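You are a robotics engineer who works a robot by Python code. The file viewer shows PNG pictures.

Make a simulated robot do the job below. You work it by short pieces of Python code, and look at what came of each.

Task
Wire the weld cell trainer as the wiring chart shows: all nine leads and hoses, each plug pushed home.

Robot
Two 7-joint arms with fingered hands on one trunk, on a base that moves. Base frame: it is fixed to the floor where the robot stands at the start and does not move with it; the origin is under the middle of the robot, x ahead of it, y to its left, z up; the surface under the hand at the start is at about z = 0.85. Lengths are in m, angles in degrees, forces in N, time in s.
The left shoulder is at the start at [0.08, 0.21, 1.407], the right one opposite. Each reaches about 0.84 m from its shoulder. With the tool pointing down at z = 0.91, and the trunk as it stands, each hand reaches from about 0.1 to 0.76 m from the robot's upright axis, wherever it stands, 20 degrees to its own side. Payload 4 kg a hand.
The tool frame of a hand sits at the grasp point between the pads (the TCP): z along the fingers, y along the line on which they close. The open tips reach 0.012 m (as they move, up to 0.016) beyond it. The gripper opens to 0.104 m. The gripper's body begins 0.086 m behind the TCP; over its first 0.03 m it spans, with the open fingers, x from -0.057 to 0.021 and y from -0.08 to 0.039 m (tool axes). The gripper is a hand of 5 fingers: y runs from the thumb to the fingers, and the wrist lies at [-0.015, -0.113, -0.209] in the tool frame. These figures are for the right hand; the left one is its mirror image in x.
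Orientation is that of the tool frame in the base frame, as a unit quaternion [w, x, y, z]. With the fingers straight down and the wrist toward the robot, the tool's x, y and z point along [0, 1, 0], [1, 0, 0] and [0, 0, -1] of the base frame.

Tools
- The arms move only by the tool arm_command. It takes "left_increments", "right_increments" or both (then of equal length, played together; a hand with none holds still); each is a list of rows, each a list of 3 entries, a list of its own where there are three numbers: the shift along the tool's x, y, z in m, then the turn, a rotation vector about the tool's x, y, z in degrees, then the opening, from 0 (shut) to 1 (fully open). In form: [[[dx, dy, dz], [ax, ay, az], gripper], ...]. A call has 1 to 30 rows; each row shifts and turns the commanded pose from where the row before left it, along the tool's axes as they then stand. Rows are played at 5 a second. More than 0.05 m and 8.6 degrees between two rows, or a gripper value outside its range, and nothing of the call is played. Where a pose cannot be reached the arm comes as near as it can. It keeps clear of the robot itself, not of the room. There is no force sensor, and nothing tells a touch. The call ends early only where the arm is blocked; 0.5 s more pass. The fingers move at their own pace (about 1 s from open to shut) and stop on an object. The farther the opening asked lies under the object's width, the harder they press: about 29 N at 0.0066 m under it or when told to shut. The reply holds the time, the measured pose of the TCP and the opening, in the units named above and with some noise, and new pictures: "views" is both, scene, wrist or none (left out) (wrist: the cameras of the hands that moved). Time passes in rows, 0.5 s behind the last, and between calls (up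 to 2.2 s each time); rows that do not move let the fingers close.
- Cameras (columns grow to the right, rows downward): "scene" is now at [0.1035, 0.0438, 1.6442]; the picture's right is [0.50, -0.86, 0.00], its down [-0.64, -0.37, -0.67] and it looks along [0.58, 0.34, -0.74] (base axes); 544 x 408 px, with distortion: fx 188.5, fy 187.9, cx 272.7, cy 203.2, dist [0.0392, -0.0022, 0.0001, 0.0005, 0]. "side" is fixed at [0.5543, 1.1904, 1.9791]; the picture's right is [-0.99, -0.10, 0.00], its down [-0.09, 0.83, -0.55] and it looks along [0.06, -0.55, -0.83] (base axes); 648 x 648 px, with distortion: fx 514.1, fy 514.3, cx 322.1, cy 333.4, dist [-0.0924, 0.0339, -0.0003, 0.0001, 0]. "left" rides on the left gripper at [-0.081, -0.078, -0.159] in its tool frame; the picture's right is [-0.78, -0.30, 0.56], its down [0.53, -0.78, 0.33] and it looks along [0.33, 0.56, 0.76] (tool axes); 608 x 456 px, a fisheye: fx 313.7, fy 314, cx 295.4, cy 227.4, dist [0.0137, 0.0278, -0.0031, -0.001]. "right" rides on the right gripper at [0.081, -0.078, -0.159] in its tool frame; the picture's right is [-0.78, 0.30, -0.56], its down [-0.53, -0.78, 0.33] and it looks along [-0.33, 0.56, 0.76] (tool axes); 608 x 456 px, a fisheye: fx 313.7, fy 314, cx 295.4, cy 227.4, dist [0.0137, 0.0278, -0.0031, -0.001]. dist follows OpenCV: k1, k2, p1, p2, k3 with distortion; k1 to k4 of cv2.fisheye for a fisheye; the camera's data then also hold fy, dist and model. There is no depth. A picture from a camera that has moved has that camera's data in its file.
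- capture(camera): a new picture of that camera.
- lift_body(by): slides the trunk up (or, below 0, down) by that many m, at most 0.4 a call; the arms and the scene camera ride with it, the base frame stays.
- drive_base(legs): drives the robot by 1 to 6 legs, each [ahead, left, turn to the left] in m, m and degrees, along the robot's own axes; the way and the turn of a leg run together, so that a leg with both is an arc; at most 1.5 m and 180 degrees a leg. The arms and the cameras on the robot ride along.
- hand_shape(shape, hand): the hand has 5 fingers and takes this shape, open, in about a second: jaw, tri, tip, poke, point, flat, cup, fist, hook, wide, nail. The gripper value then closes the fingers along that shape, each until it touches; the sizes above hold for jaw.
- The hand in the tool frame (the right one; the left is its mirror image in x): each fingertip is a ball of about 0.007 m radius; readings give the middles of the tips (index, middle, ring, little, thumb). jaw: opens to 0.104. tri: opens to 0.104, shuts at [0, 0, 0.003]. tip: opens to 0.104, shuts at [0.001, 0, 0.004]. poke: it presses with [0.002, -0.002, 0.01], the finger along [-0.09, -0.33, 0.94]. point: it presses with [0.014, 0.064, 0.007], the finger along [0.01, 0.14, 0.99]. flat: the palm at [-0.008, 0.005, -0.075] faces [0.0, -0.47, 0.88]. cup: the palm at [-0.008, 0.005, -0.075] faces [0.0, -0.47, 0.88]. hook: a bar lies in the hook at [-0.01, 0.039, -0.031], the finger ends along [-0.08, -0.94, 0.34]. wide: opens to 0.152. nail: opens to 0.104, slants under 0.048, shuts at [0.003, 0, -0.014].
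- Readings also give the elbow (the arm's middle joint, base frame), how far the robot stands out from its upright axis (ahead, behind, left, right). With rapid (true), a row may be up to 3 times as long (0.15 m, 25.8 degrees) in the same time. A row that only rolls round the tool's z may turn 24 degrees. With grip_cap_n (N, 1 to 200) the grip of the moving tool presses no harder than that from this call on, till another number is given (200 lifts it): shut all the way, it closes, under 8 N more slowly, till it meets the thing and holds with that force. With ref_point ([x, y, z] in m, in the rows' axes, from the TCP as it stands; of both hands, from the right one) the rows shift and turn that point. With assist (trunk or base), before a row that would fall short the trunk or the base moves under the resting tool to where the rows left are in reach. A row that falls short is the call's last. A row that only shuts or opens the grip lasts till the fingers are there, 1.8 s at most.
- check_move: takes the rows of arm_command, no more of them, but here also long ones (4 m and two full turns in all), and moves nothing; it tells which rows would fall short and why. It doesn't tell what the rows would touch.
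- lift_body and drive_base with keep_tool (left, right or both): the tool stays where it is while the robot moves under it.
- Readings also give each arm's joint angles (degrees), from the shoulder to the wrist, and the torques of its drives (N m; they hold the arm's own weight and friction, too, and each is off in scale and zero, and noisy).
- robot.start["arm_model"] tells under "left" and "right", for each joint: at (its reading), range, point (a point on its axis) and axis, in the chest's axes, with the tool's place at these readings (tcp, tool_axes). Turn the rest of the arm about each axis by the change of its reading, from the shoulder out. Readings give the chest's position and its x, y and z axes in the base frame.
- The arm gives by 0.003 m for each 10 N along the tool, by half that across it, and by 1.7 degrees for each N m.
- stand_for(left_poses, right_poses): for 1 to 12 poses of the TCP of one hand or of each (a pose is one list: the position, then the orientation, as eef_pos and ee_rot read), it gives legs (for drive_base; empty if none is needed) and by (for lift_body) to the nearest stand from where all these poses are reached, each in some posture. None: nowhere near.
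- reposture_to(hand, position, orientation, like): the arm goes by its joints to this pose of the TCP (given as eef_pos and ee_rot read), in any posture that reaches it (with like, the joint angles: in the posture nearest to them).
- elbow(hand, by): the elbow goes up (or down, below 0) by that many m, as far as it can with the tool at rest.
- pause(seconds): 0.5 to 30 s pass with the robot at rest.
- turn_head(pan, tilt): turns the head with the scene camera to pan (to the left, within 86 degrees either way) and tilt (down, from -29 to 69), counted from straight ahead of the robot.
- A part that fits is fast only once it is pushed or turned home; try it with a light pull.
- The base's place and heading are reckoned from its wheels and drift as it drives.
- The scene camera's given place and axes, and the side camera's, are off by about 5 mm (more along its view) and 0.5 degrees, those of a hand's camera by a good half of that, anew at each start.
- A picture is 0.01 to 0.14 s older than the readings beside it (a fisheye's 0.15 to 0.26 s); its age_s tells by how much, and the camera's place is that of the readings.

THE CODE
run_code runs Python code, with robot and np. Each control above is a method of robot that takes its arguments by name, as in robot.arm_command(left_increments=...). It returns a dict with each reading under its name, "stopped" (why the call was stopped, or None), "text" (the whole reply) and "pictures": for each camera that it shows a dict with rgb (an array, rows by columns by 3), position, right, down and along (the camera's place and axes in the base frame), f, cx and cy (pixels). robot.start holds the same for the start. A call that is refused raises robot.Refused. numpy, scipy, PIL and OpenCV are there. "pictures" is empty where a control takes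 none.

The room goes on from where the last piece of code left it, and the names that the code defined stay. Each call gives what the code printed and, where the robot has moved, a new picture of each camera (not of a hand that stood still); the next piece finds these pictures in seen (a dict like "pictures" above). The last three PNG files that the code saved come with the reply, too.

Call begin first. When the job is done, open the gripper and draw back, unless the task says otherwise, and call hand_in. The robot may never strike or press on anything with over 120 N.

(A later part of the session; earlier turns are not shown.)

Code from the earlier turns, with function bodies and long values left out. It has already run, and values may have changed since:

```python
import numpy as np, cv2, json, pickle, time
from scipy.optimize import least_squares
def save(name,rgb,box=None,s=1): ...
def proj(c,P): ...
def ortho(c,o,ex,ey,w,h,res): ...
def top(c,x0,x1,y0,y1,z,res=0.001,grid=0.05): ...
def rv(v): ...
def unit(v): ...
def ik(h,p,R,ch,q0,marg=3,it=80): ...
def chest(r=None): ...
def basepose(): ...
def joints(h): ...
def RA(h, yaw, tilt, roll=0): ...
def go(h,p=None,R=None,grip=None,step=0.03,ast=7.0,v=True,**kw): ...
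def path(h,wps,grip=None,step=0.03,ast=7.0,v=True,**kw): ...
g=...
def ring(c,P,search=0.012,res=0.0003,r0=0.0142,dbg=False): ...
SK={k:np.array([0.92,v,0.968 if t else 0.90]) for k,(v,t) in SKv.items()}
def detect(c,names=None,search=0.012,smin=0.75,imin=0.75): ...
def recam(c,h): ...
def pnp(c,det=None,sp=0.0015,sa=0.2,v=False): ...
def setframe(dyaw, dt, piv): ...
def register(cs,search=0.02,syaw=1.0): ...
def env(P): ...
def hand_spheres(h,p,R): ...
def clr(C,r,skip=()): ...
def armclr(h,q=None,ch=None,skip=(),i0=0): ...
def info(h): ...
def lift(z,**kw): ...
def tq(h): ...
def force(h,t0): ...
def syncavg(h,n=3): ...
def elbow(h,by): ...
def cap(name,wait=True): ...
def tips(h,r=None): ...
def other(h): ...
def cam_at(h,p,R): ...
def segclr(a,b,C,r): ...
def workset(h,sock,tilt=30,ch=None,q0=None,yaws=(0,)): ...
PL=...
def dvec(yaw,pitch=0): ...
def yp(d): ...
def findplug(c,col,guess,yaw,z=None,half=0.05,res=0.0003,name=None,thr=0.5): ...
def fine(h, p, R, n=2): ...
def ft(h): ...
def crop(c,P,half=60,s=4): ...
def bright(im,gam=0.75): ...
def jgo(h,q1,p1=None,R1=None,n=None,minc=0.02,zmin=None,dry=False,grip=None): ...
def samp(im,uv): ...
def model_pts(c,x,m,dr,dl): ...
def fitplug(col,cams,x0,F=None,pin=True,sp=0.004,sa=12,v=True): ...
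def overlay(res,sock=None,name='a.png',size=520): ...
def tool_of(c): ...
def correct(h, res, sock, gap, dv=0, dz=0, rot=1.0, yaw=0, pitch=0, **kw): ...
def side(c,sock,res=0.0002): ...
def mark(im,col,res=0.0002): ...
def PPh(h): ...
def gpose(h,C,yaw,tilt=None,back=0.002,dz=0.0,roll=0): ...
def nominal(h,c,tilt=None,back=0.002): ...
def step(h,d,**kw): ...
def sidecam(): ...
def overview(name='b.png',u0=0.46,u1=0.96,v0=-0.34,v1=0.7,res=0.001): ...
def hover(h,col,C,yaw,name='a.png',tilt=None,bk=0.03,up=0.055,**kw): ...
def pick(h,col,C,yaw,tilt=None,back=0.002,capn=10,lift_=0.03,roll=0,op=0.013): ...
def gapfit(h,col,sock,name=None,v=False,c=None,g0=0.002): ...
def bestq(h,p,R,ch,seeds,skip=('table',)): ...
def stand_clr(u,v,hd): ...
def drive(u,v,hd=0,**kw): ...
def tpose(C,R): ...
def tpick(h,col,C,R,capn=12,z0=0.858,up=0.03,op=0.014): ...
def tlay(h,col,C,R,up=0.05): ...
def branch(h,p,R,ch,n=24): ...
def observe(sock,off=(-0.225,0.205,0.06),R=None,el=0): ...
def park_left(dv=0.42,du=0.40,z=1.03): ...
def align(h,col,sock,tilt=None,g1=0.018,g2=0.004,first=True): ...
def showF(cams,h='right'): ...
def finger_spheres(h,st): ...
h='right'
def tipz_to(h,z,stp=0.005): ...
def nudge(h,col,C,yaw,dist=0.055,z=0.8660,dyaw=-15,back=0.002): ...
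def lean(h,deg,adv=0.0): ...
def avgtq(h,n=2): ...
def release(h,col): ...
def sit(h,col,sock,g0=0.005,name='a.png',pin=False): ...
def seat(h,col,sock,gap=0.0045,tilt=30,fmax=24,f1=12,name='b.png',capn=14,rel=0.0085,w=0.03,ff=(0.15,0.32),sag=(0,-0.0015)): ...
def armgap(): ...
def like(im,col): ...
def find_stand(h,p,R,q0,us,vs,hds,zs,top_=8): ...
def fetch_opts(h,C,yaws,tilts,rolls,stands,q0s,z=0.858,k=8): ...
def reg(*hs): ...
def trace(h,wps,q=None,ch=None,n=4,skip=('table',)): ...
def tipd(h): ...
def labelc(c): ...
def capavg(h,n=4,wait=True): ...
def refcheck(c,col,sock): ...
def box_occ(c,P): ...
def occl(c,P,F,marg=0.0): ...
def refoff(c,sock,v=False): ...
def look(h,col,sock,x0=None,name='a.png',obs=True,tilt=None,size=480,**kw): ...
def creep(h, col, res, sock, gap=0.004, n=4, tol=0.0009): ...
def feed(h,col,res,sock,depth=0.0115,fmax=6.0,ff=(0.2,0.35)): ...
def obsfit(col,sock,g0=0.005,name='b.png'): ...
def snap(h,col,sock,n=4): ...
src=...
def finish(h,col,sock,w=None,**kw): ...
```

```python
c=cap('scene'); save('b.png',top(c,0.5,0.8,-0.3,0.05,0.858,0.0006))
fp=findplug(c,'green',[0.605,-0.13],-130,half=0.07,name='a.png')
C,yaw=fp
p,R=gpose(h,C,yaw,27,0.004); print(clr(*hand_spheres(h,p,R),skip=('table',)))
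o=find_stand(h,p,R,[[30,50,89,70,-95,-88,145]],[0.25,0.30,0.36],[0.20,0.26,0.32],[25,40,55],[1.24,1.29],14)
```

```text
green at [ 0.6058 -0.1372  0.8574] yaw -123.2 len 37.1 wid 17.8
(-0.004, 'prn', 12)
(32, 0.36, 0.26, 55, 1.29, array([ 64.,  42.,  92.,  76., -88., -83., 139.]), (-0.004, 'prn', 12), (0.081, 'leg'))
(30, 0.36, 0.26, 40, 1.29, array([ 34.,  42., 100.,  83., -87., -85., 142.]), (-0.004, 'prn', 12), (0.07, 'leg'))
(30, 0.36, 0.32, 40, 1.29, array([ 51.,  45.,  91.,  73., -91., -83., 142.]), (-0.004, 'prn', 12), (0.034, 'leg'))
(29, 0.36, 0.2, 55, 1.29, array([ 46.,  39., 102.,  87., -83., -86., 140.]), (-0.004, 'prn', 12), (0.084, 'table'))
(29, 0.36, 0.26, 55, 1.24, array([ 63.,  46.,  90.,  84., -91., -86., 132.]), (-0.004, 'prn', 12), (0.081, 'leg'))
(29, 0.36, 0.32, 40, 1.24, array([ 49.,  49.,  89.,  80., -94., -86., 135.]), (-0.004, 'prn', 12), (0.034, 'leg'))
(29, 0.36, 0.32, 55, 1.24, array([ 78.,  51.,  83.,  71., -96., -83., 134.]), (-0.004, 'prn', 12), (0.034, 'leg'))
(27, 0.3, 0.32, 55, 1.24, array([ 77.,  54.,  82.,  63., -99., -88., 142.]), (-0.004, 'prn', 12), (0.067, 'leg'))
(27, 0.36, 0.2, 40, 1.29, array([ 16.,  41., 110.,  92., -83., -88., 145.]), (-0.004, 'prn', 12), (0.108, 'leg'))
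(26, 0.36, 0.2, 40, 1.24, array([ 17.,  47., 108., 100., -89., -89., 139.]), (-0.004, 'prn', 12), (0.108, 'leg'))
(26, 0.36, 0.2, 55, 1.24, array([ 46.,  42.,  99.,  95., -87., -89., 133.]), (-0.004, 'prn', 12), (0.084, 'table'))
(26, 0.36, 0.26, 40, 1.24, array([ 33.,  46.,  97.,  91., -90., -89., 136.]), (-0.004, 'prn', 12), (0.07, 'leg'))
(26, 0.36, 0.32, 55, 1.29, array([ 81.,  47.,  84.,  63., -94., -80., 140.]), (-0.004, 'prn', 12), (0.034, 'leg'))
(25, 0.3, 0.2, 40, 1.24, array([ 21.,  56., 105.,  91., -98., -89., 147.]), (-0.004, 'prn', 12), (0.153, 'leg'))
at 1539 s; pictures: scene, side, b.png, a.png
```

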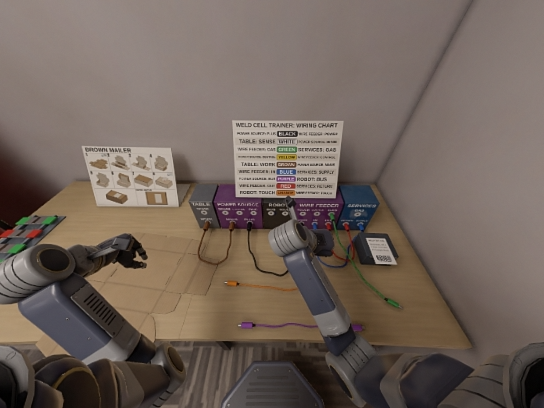

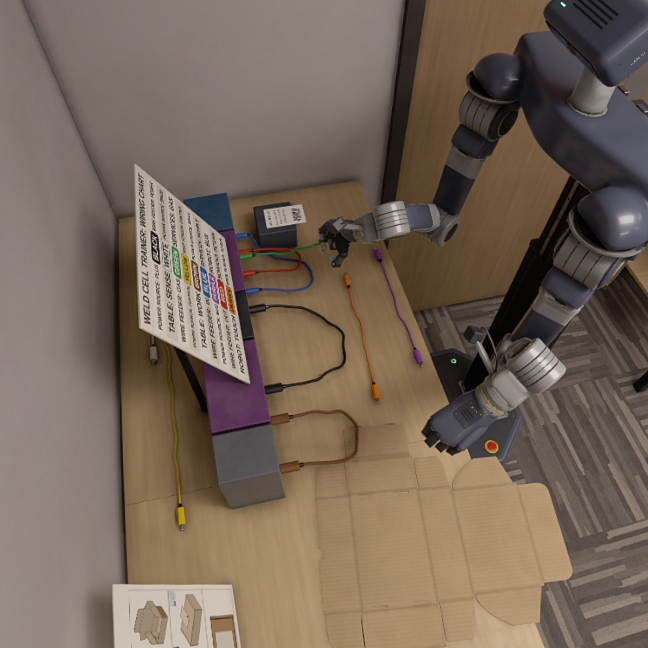

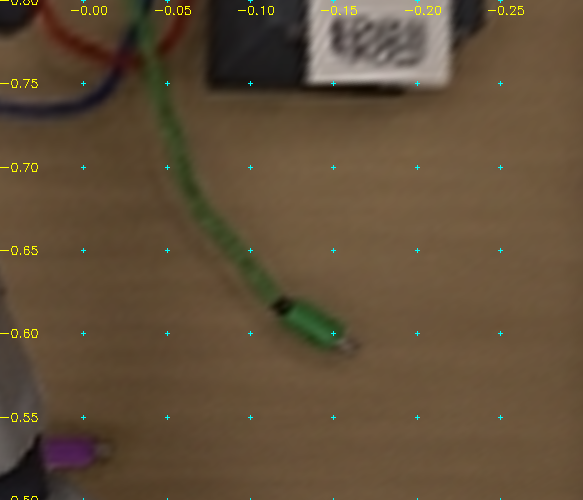

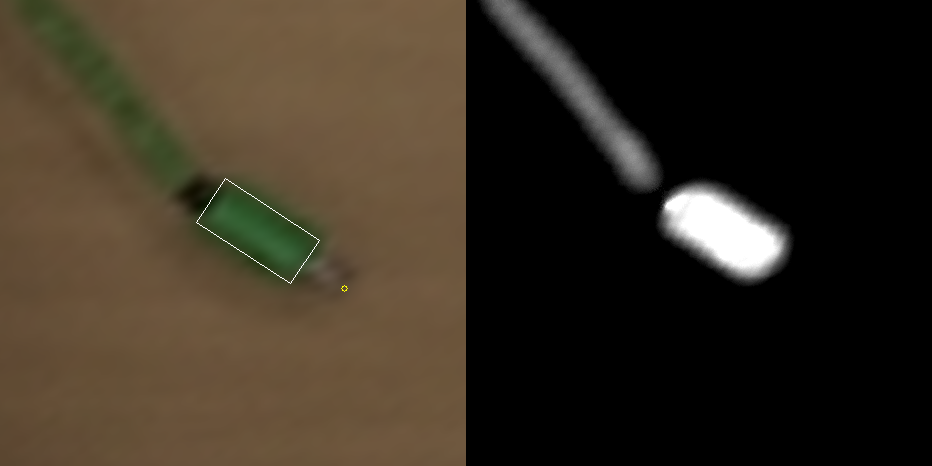

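```python
for tl,rl in [(27,0),(24,0),(24,5),(24,-5),(22,-5),(22,5)]:
    print(tl,rl,clr(*hand_spheres(h,*gpose(h,C,yaw,tl,0.004,0,rl)),skip=('table',)))
go(h,[0.66,0.0,1.06],RA(h,-20,20),v=False)
drive(0.26,0.26,45); lift(1.29); info(h)
```

```text
27 0 (-0.004, 'prn', 12)
24 0 (0.0, 'prn', 12)
24 5 (0.008, 'prn', 12)
24 -5 (-0.008, 'prn', 12)
22 -5 (-0.005, 'prn', 12)
22 5 (0.011, 'prn', 12)
base [ 0.261   0.2578 46.6274] (0.123, 'leg') []
chest [0.2634 0.2611 1.2933] []
right p [0.7443 0.3559 1.0126] err [0. 0. 0.] [0. 0. 0.] w 0.0258 q [ -44.   20.   36.  112.  -62. -115.   92.] elb [0.46 0.26 1.01] clr (0.095, 'table', 23)
at 1545 s; pictures: scene, right, left, side
```

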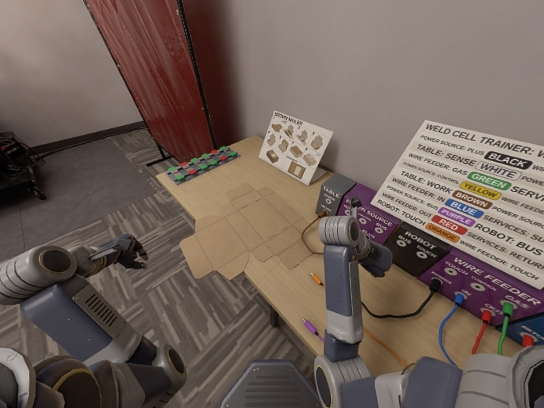

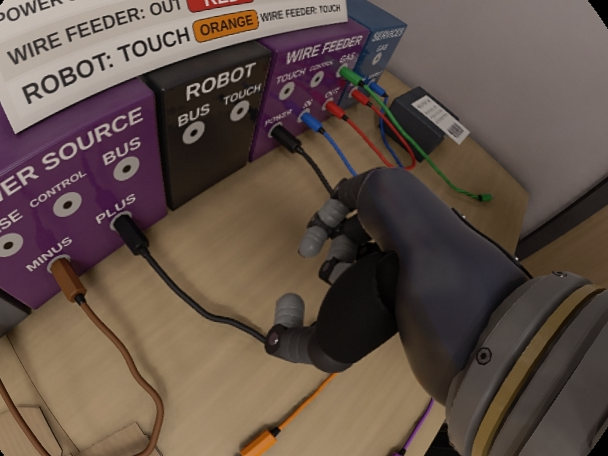

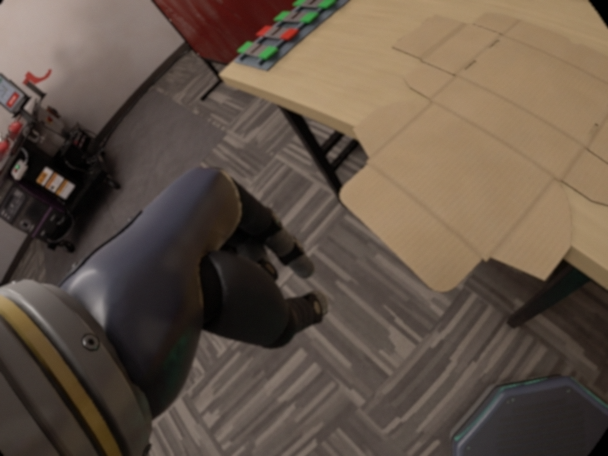

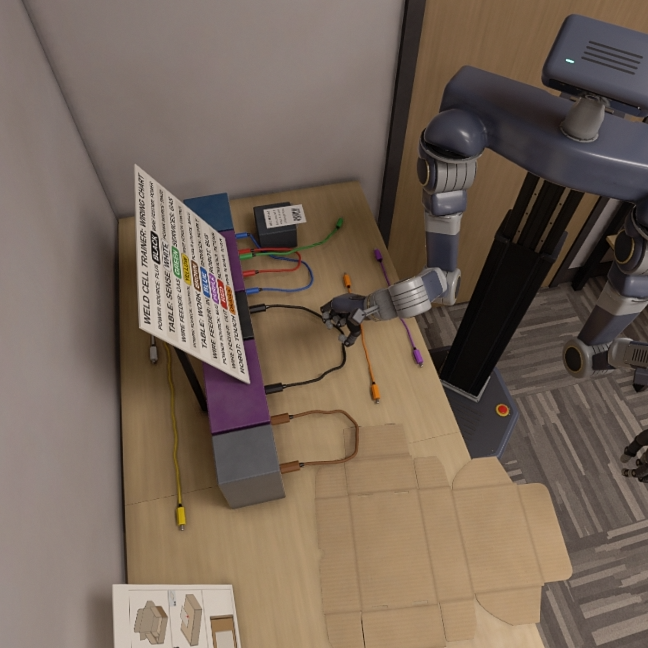

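```python
reg(); drive(0.335,0.26,basepose()[2]); reg(); syncavg(h,2)
ph,Rh=gpose(h,[0.604,-0.136,0.858],-123,24,0.03,0.075,5)
q,e=ik(h,ph,Rh,chest(),[44,46,95,84,-90,-86,140],marg=20); print(q.round(0),e)
jgo(h,q,ph,Rh,zmin=1.0,dry=True)
wps=jgo(h,q,ph,Rh,zmin=1.0,dry=True); print(np.array([w[0] for w in wps]).round(2))
```

```text
register n [6] shift mm [ -1.2 -12.7  -0.2] yaw -1.07 rms 0.04
register n [6] shift mm [ 0.  -0.  -0.1] yaw -0.02 rms 0.03
base [ 0.2601  0.2576 45.4421]
base [ 0.3388  0.2635 45.4421] (0.093, 'leg') []
register n [5] shift mm [-0.9 -1.7  1.5] yaw 0.09 rms 0.09
register n [6] shift mm [-0.   0.   0.1] yaw 0.01 rms 0.07
base [ 0.3377  0.2608 45.5418]
[ 39.  51.  95.  95. -89. -90. 132.] 0.00015154826186846638
way: clearance (0.014, 'boxes', 29) to other arm 0.256 lowest 0.919
way: clearance (0.014, 'boxes', 29) to other arm 0.256 lowest 0.919
[[ 0.88  0.25  1.02]
 [ 0.89  0.13  1.01]
 [ 0.85  0.02  1.  ]
 [ 0.78 -0.06  1.  ]
 [ 0.7  -0.1   1.  ]
 [ 0.62 -0.11  0.92]]
at 1549 s; pictures: scene, right, left, side
```

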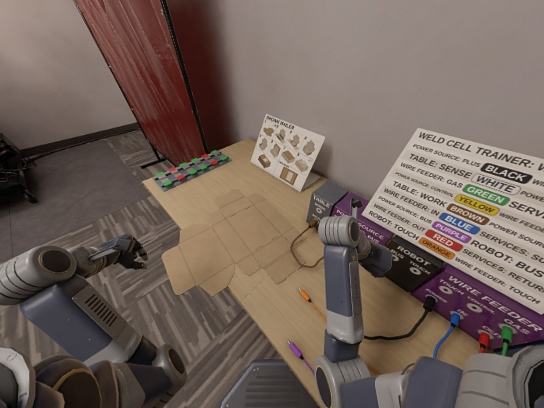

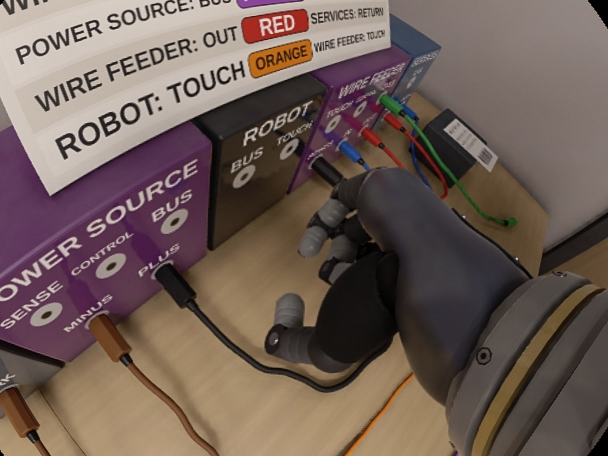

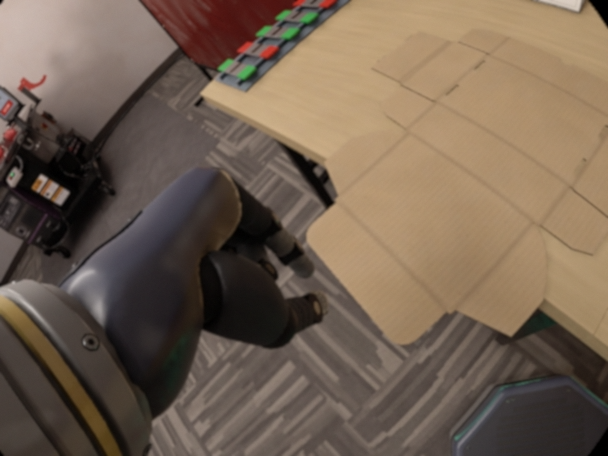

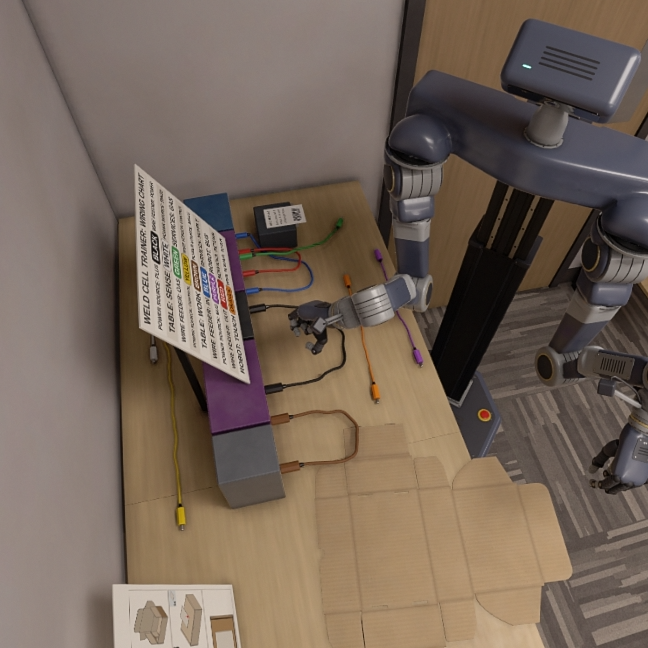

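```python
wps=[([0.81,0.20,1.01],RA(h,-5,22)),([0.77,0.04,1.01],RA(h,-45,24)),([0.68,-0.08,0.99],RA(h,-90,24,3)),([0.62,-0.11,0.96],Rh),(ph,Rh)]
w=trace(h,wps,skip=()); print(w); assert w[0]>0.03
path(h,wps,step=0.025,ast=6)
c=cap(h); fp=findplug(c,'green',[0.604,-0.136],-123,name='a.png')
for tl,rl in [(27,0),(24,0),(24,5),(24,3),(22,5)]:
    print(tl,rl,clr(*hand_spheres(h,*gpose(h,fp[0],fp[1],tl,0.004,0,rl)),skip=('table',)))
```

```text
[0.81 0.2  1.01] [ -58.   20.   74.  121.  -70. -112.   96.] 0.0001 (0.09, 'boxes', 29)
   [0.77 0.04 1.01] [ -28.   26.   81.  121.  -76. -108.   99.] 0.0 (0.111, 'table', 23)
   [ 0.68 -0.08  0.99] [  17.   36.   79.  111.  -80. -104.  109.] 0.0001 (0.053, 'prn', 29)
   [ 0.62 -0.11  0.96] [  40.   43.   81.   99.  -83. -105.  128.] 0.0 (0.072, 'prn', 3)
   [ 0.619 -0.113  0.919] [  39.   40.   85.   95.  -79. -101.  133.] 0.0 (0.048, 'table', 29)
(0.048, 'table', 29)
right p [ 0.6167 -0.1152  0.918 ] err [-2.3 -1.8 -1.2] [ 0.3 -0.1  0.1] w 0.0258 q [ 39.  45.  90.  95. -83. -96. 132.] elb [0.75 0.21 1.08] clr (0.069, 'prn', 12)
green at [ 0.6023 -0.1451  0.8574] yaw -120.9 len 36.9 wid 16.6
27 0 (-0.0, 'prn', 12)
24 0 (0.004, 'prn', 12)
24 5 (0.012, 'prn', 12)
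24 3 (0.009, 'prn', 12)
22 5 (0.015, 'prn', 12)
at 1556 s; pictures: scene, right, side, a.png
```

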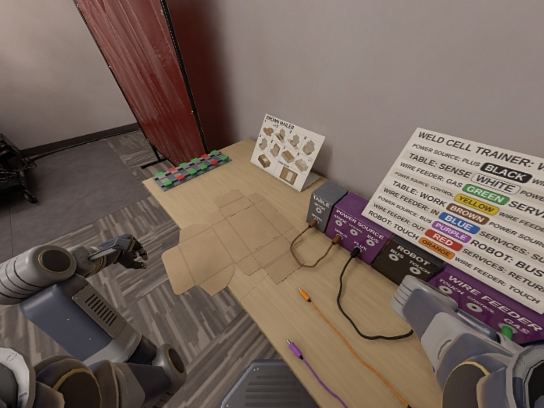

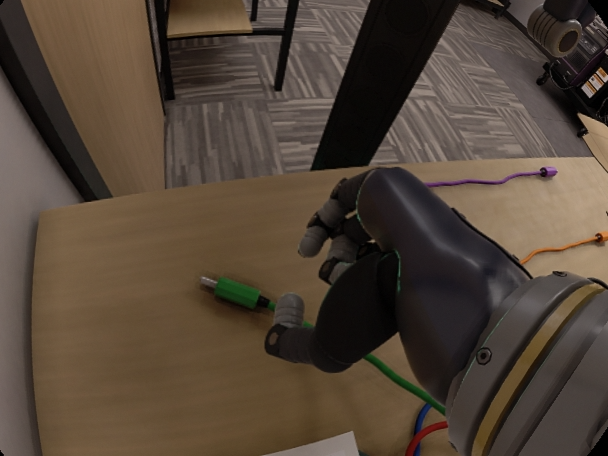

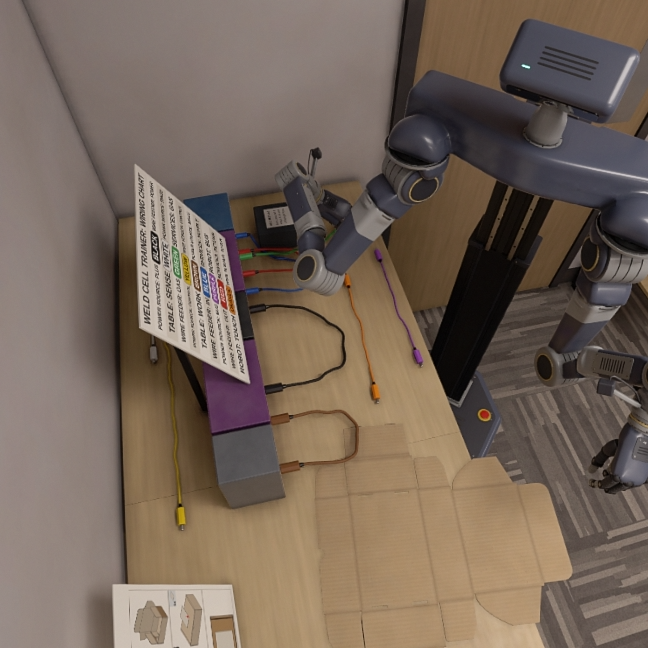

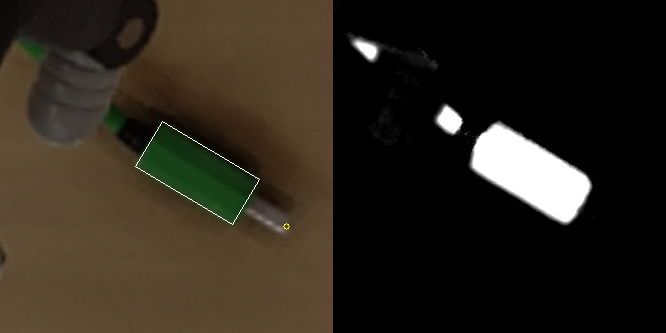

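```python
g.off=np.zeros(3)
pick(h,'green',fp[0],-122.5,tilt=24,back=0.005,roll=3,lift_=0.012)
go(h,grip=0.0,grip_cap_n=14,v=False); step(h,[0,0,0.03],step=0.008); print(ft(h),tipd(h))
c=cap(h); r_=fitplug('green',[c],nominal(h,c,24,0.005),finger_spheres(h,c['st'])); overlay(r_,None,'a.png')
```

```text
dz 0.001 tips z [0.8587 0.8614] F [ 1.4  0.9 -3.3]
held (0.0103, [0.0031, 0.0116, -0.0146], [0.0032, -0.0131, -0.0157])
right p [ 0.6047 -0.1417  0.8567] err [1.4 1.4 1. ] [ 0.1 -0.1 -0.1] w 0.0093 q [ 47.  40.  89.  82. -80. -90. 137.] elb [0.73 0.19 1.06] clr (0.017, 'prn', 12)
lifted (0.0093, [0.0042, 0.0123, -0.013], [0.003, -0.0143, -0.0144])
(0.0096, [0.0042, 0.0116, -0.0132], [0.003, -0.0143, -0.0144]) 0.026
fit C [ 0.6032 -0.1459  0.8998] yaw -121.4 pitch 0.2 sd [1.  0.9 3.2] [2.  4.8] n [(27, 5)] dr,dl [-0.1 -0. ] rms 0.26
at 1568 s; pictures: scene, right, side, a.png
```

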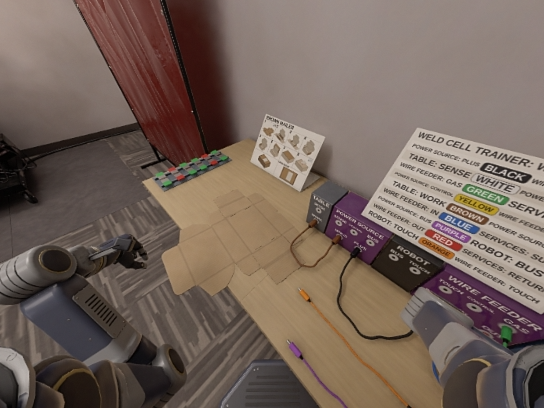

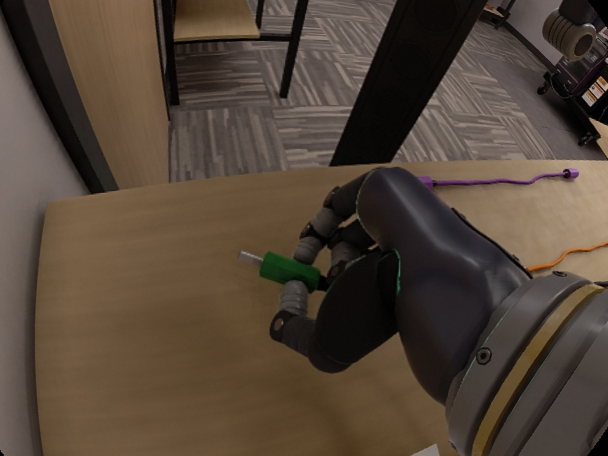

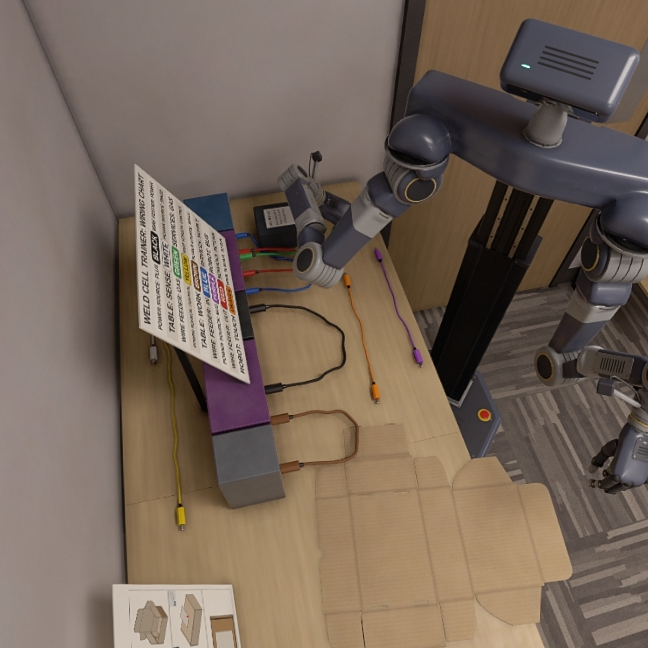

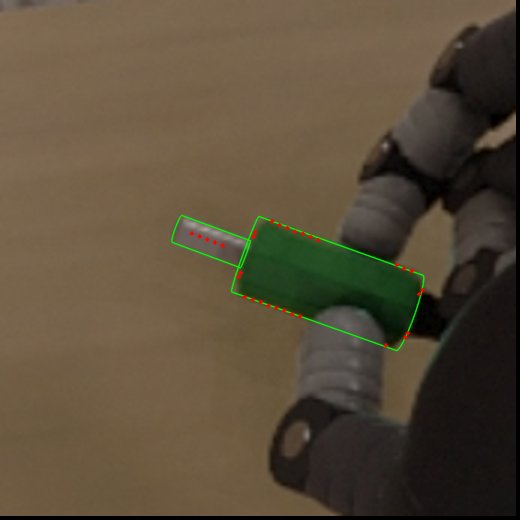

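```python
wps=[gpose(h,[0.62,-0.13,0.97],-118,24,0),gpose(h,[0.66,-0.115,0.995],-92,24,0),gpose(h,[0.72,-0.10,0.995],-55,24,0),gpose(h,[0.79,-0.088,0.99],-18,24,0)]
w=trace(h,wps,skip=()); print(w); assert w[0]>0.015
path(h,wps,step=0.012,ast=4); print(tipd(h))
lift(1.35,keep_tool='right'); drive(0.255,0.22,0,keep_tool='right'); reg(); syncavg(h,2); elbow(h,-0.06); print(tipd(h))
path(h,[gpose(h,SK['S.gas']+[-0.070,0,0],0,24,0)],step=0.01,ast=4)
observe('S.gas',el=13)
c=pnp(cap(h)); g.inhand=None
res=look(h,'green','S.gas',x0=nominal(h,c,20,0.005))
```

```text
[ 0.618 -0.132  0.956] [ 43.  46.  83.  95. -90. -99. 124.] 0.0 (0.067, 'prn', 3)
   [ 0.659 -0.118  0.981] [ 25.  41.  84. 107. -85. -94. 107.] 0.0 (0.059, 'prn', 29)
   [ 0.721 -0.103  0.981] [  2.  31.  92. 117. -68. -85.  86.] 0.0 (0.035, 'prn', 29)
   [ 0.792 -0.09   0.976] [-10.  21.  99. 121. -40. -76.  59.] 0.0001 (0.03, 'prn', 29)
(0.03, 'prn', 29)
right p [ 0.7925 -0.0904  0.977 ] err [ 0.1 -0.6  0.8] [ 0.1  0.3 -0.1] w 0.0095 q [ -6.  21.  97. 121. -40. -76.  58.] elb [0.59 0.27 1.01] clr (0.102, 'table', 23)
0.0257
chest [0.3373 0.2608 1.3484] []
base [ 0.2515  0.2176 -1.4582] (0.091, 'leg') []
reg: only 0 rings
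right p [ 0.7844 -0.1055  0.9764] err [ 0.3 -0.5 -1.4] [0.  0.1 0. ] w 0.0093 q [-20.  28.  22.  78. -52. -92. 109.] elb [0.44 0.05 1.08] clr (0.127, 'prn', 12)
0.0253
right p [ 0.8531 -0.0873  0.9532] err [ 0.2  0.7 -1. ] [ 0.3 -0.2 -0.1] w 0.0092 q [-16.  30.  19.  69. -47. -75.  98.] elb [0.45 0.05 1.08] clr (0.092, 'boxes', 15)
way: clearance (0.132, 'boxes', 15) to other arm 0.021 lowest 1.073
left p [0.6931 0.0984 1.0716] err [-1.9 -0.8 -1. ] [ 0.1 -0.  -0.3] w 0.0087 q [-24.  23.  11.  86.  50. -95. 120.] elb [0.43 0.38 1.06] clr (0.135, 'boxes', 15)
fit C [ 0.8548 -0.0842  0.9703] yaw 4.5 pitch 22.2 sd [0.2 0.2 0.4] [1.4 2. ] n [(26, 0), (21, 0)] dr,dl [-0.2 -0.9 -0.2 -0.5] rms 0.4
  tip-socket mm [-36.5   5.   14.1] in hand [ 6.2 -1.8 -1.7] [ 0.996 -0.077  0.033] tips 0.0246 rings [0, 0] ref None
at 1598 s; pictures: scene, right, left, side, a.png
```

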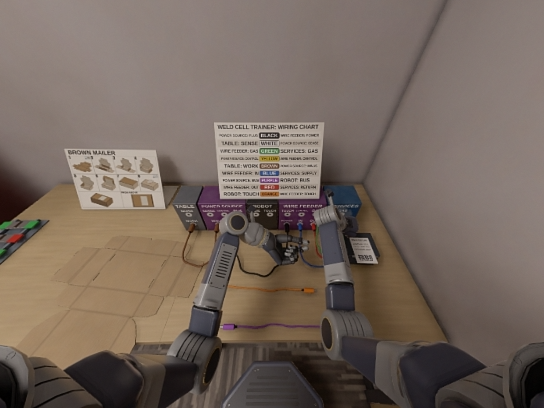

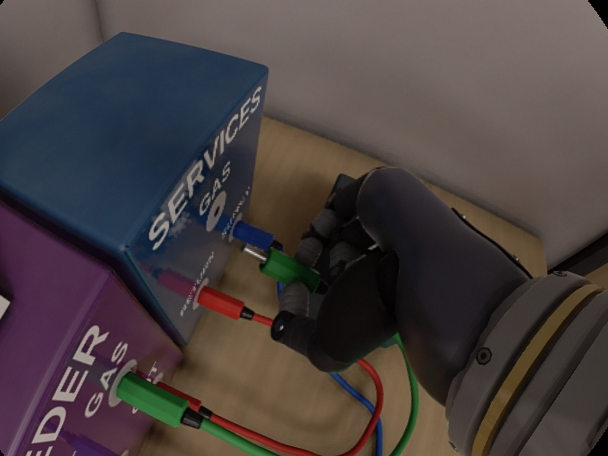

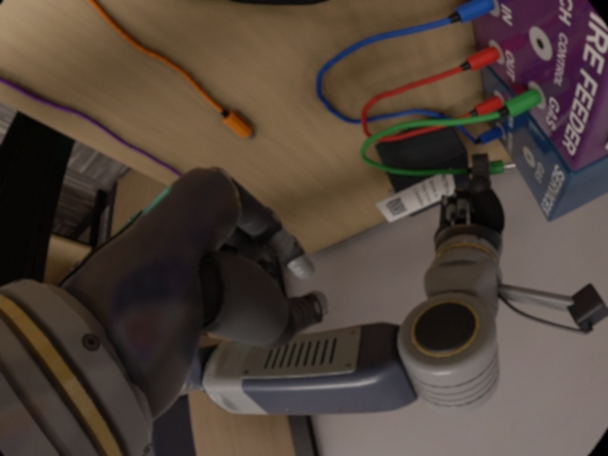

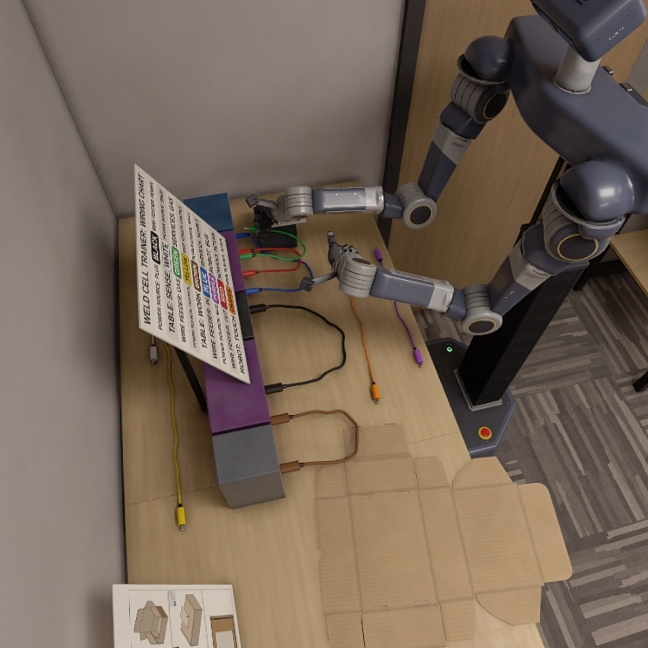

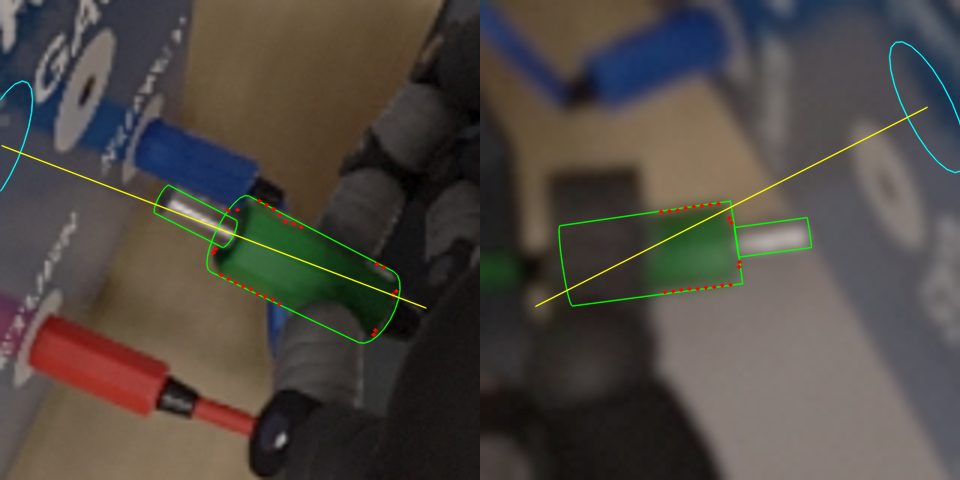

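```python
cs=[cap('right'),cap('left')]
for c in cs: print({k:((d['P']-SK[k])*1000).round(0) for k,d in detect(c,search=0.045,smin=0.7,imin=0.7).items()})
def register_pts(cs,dets,syaw=1.0):
    piv=np.array([0.92,np.mean([SK[k][1] for d in dets for k in d]),0.93])
    def f(x):
        out=[]
        for c,d in zip(cs,dets):
            if not d: continue
            S=np.array([SK[k] for k in d]); S=(S-piv-x[:3])@rv([0,0,x[3]])+piv
            out.append(((proj(c,S)-np.array([d[k]['uv'] for k in d]))/0.5).ravel())
        return np.r_[np.concatenate(out),x/[.02,.02,.001,syaw]]
    s=least_squares(f,np.zeros(4),x_scale=[.001]*3+[.1],loss='soft_l1'); print('shift',(s.x[:3]*1000).round(1),s.x[3].round(2),'rms',np.sqrt(np.mean(s.fun[:-4]**2)).round(2)); setframe(s.x[3],s.x[:3],piv)
save('a.png',np.hstack([ortho(c,[0.92,0.2,1.03],[0,-1,0],[0,0,-1],0.38,0.17,0.0007) for c in cs]))
```

```text
{}
{'W.control': array([  0., -27.,  -3.]), 'W.gas': array([ 0., 35., -3.])}
at 1599 s; pictures: scene, side, a.png
```

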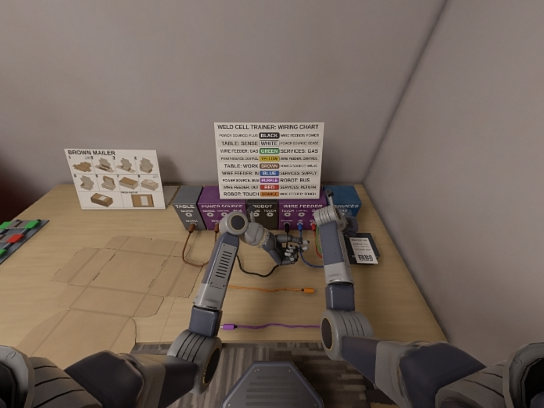

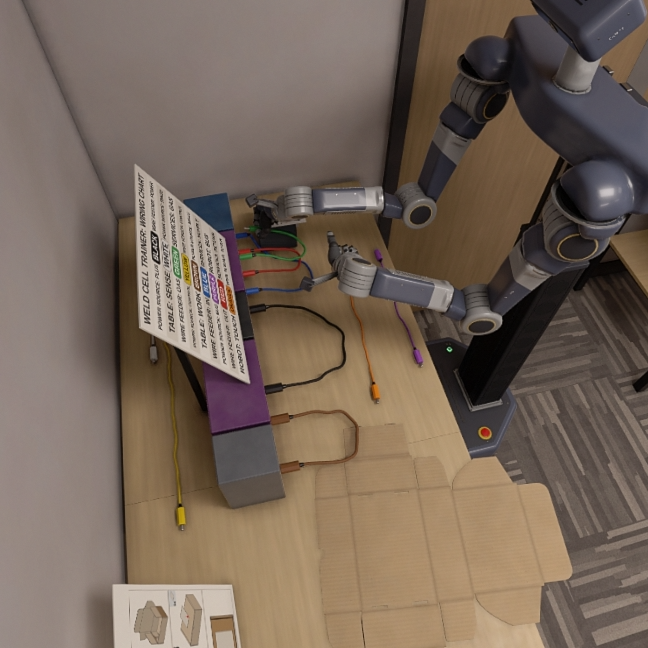

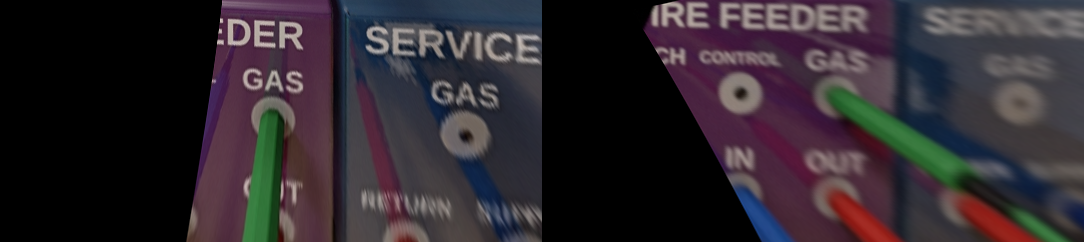

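```python
mk=lambda c,x,y:dict(uv=proj(c,np.array([0.92,0.2-x*0.0007,1.03-y*0.0007])))
dets=[{'S.gas':mk(cs[0],466,134),'W.gas':mk(cs[0],273,118)},{'W.control':mk(cs[1],199,93),'S.gas':mk(cs[1],478,102)}]
register_pts(cs,dets,1.5); cs=[recam(c,c['h']) for c in cs]
dets=[detect(c) for c in cs]; print([list(d) for d in dets]); register_pts(cs,dets,0.5); print(basepose()); info(h); info('left')
src='''
def reg(*hs):
    hs=hs or ('right',)
    cs=[cap(x) for x in hs]
    n=sum(len(detect(c,search=0.025)) for c in cs)
    if n<2: raise RuntimeError('reg: only %d rings'%n)
    register(cs,search=0.025); register([recam(c,c['h']) for c in cs]); print('base',basepose()); return True
'''
open('lib35.py','w').write(src); exec(src)
g.off=np.zeros(3); res=look(h,'green','S.gas')
```

```text
shift [ 8.1 19.2 -2.9] 1.42 rms 1.33
[['S.gas'], ['W.control']]
shift [ 1.1 -3.1 -2.5] 0.03 rms 0.85
[ 0.2551  0.2167 -0.0052]
right p [ 0.8638 -0.0724  0.947 ] err [-0.2  1.1 -1.8] [ 0.3 -0.2 -0.1] w 0.0093 q [-16.  30.  19.  69. -47. -75.  98.] elb [0.47 0.05 1.08] clr (0.084, 'chart', 15)
left p [0.6996 0.1087 1.0662] err [-1.9 -1.  -1. ] [ 0.1 -0.  -0.3] w 0.0087 q [-24.  23.  11.  86.  50. -95. 120.] elb [0.43 0.38 1.06] clr (0.13, 'boxes', 15)
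fit C [ 0.8658 -0.0688  0.9648] yaw 4.6 pitch 21.6 sd [0.1 0.3 0.4] [1.5 2. ] n [(26, 0), (21, 0)] dr,dl [-0.3 -0.9 -0.3 -0.5] rms 0.47
  tip-socket mm [-25.3  20.5   8.2] in hand [ 6.2 -1.8 -1.5] [ 0.997 -0.055  0.045] tips 0.0246 rings [1, 1] ref -1.9
at 1600 s; pictures: scene, side, a.png
```

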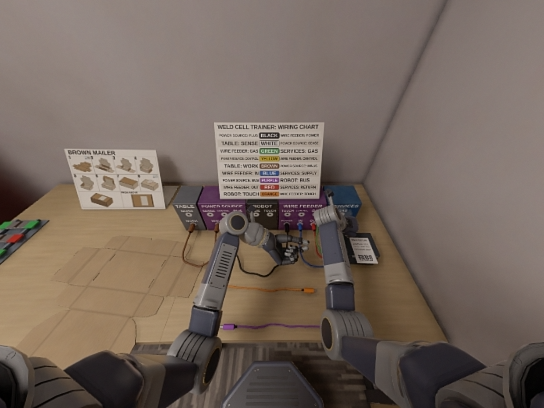

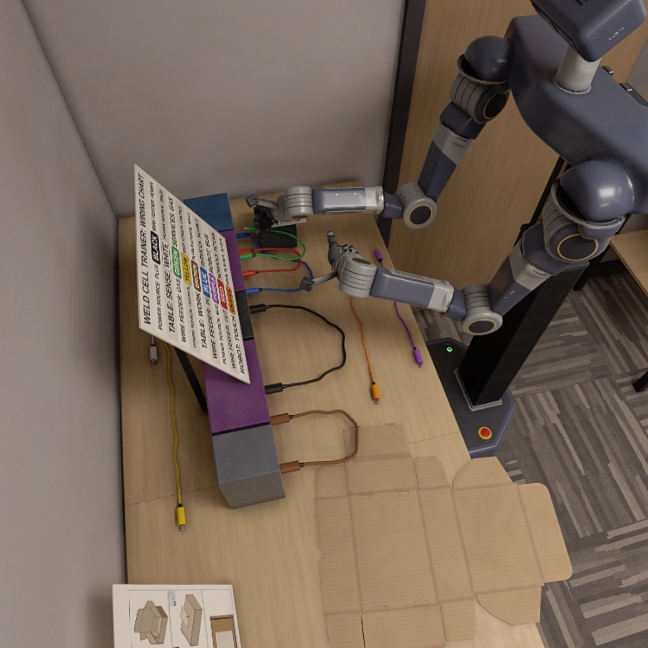

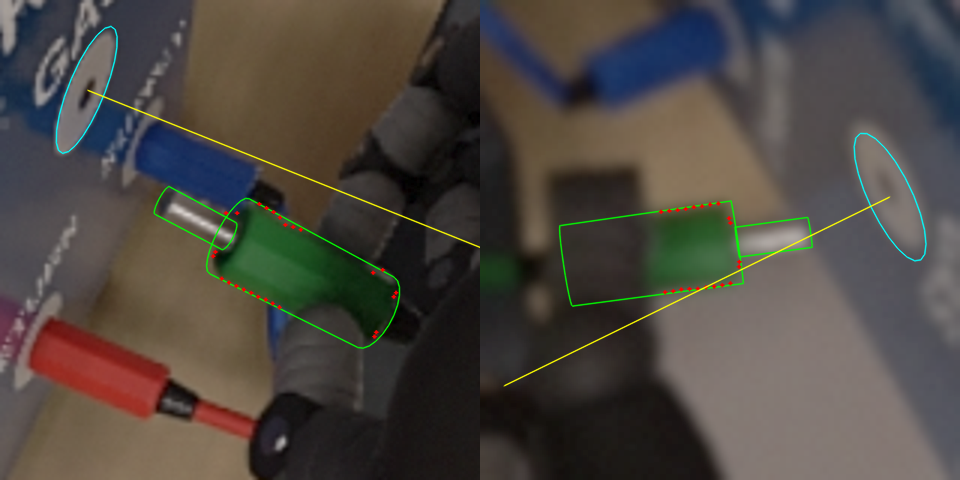

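```python
print(g.t,chest()[0],g.st['chest position'])
def target_pose(res,sock,gap,roll=0,pitch=0):
    d=res['d']; dt=dvec(0,pitch); ax=np.cross(d,dt); Q=rv([roll,0,0])@rv(unit(ax+1e-12)*np.degrees(np.arcsin(min(1,np.linalg.norm(ax)))))
    pm,Rm=tool_of(res['cams'][0]); return SK[sock]+[-gap,0,0]+Q@(pm-res['tip']),Q@Rm
for roll in (0,10,18):
  for gap in (0.005,-0.006,-0.0095):
    p,R=target_pose(res,'S.gas',gap,roll); C_,r_=hand_spheres(h,p,R); e_=env(C_); q,er=ik(h,p,R,chest(),joints(h))
    print(roll,gap,{k:(round(float((e_[k]-r_).min()),3),int((e_[k]-r_).argmin())) for k in('boxes','chart','prn')},q.round(0),round(er,4))
```

```text
[ 0.0223 -0.0062  0.0041] [0.261  0.2159 1.3444] [0.186, 0.2904, 1.3485]
0 0.005 {'boxes': (0.022, 5), 'chart': (0.01, 15), 'prn': (0.044, 0)} [ -9.  52.  19.  40. -52. -88.  92.] 0.0
0 -0.006 {'boxes': (0.011, 5), 'chart': (0.003, 15), 'prn': (0.049, 0)} [ -8.  54.  19.  35. -53. -86.  94.] 0.0
0 -0.0095 {'boxes': (0.007, 5), 'chart': (0.002, 15), 'prn': (0.051, 0)} [ -8.  55.  19.  33. -53. -86.  94.] 0.0001
10 0.005 {'boxes': (0.022, 5), 'chart': (0.035, 15), 'prn': (0.039, 0)} [ -7.  52.  22.  42. -45. -88.  86.] 0.0
10 -0.006 {'boxes': (0.011, 5), 'chart': (0.031, 15), 'prn': (0.045, 0)} [ -6.  55.  22.  37. -45. -87.  87.] 0.0
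10 -0.0095 {'boxes': (0.008, 5), 'chart': (0.029, 15), 'prn': (0.047, 0)} [ -6.  56.  22.  36. -45. -86.  88.] 0.0
18 0.005 {'boxes': (0.022, 5), 'chart': (0.057, 15), 'prn': (0.035, 0)} [ -5.  53.  25.  43. -39. -89.  81.] 0.0
18 -0.006 {'boxes': (0.011, 5), 'chart': (0.054, 15), 'prn': (0.041, 0)} [ -4.  56.  25.  38. -39. -87.  83.] 0.0001
18 -0.0095 {'boxes': (0.008, 5), 'chart': (0.053, 15), 'prn': (0.043, 0)} [ -3.  57.  25.  36. -39. -87.  83.] 0.0001
at 1600 s; pictures: none, as the robot has not moved
```

```python
p,R=target_pose(res,'S.gas',0.028,8); pm,Rm=tool_of(res['cams'][0]); pc,Rc=g.cmd[h]
go(h,pc+(p-pm),R@Rm.T@Rc,step=0.008,ast=4); observe('S.gas',el=11); res=look(h,'green','S.gas'); print(armgap())
c=res['cams'][1]; print({k:(round(d['score'],2),round(d['inl'],2),round(d['rad'],4),((d['P']-SK[k])*1000).round(1)) for k in ['S.gas','W.control'] for d in [ring(c,SK[k],0.006)] if d})
```

```text
right p [ 0.8523 -0.0893  0.9532] err [-0.2 -0.2 -0.7] [-0.1 -0.  -0.1] w 0.0094 q [ -9.  47.  22.  52. -45. -91.  84.] elb [0.54 0.04 1.12] clr (0.047, 'chart', 15)
left p [0.6935 0.1021 1.066 ] err [-1.5 -0.6 -0. ] [0.1 0.2 0.1] w 0.0087 q [-25.  22.  11.  86.  53. -94. 118.] elb [0.42 0.38 1.06] clr (0.128, 'boxes', 15)
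fit C [ 0.8582 -0.0859  0.9678] yaw 0.7 pitch 0.5 sd [0.2 0.1 0.2] [0.7 1.1] n [(34, 0), (19, 0)] dr,dl [-0.3 -2.1 -0.4  0.6] rms 0.71
  tip-socket mm [-30.7   1.4   0.1] in hand [ 3.4 -1.5 -0.4] [ 0.997 -0.065  0.036] tips 0.0271 rings [0, 1] ref -3.0
(0.049, (np.int64(33), np.int64(26)))
{'S.gas': (0.91, np.float64(0.78), np.float64(0.014), array([ 0. ,  3.1, -1. ])), 'W.control': (0.97, np.float64(1.0), np.float64(0.0138), array([0., 0., 0.]))}
at 1604 s; pictures: scene, right, left, side, a.png
```

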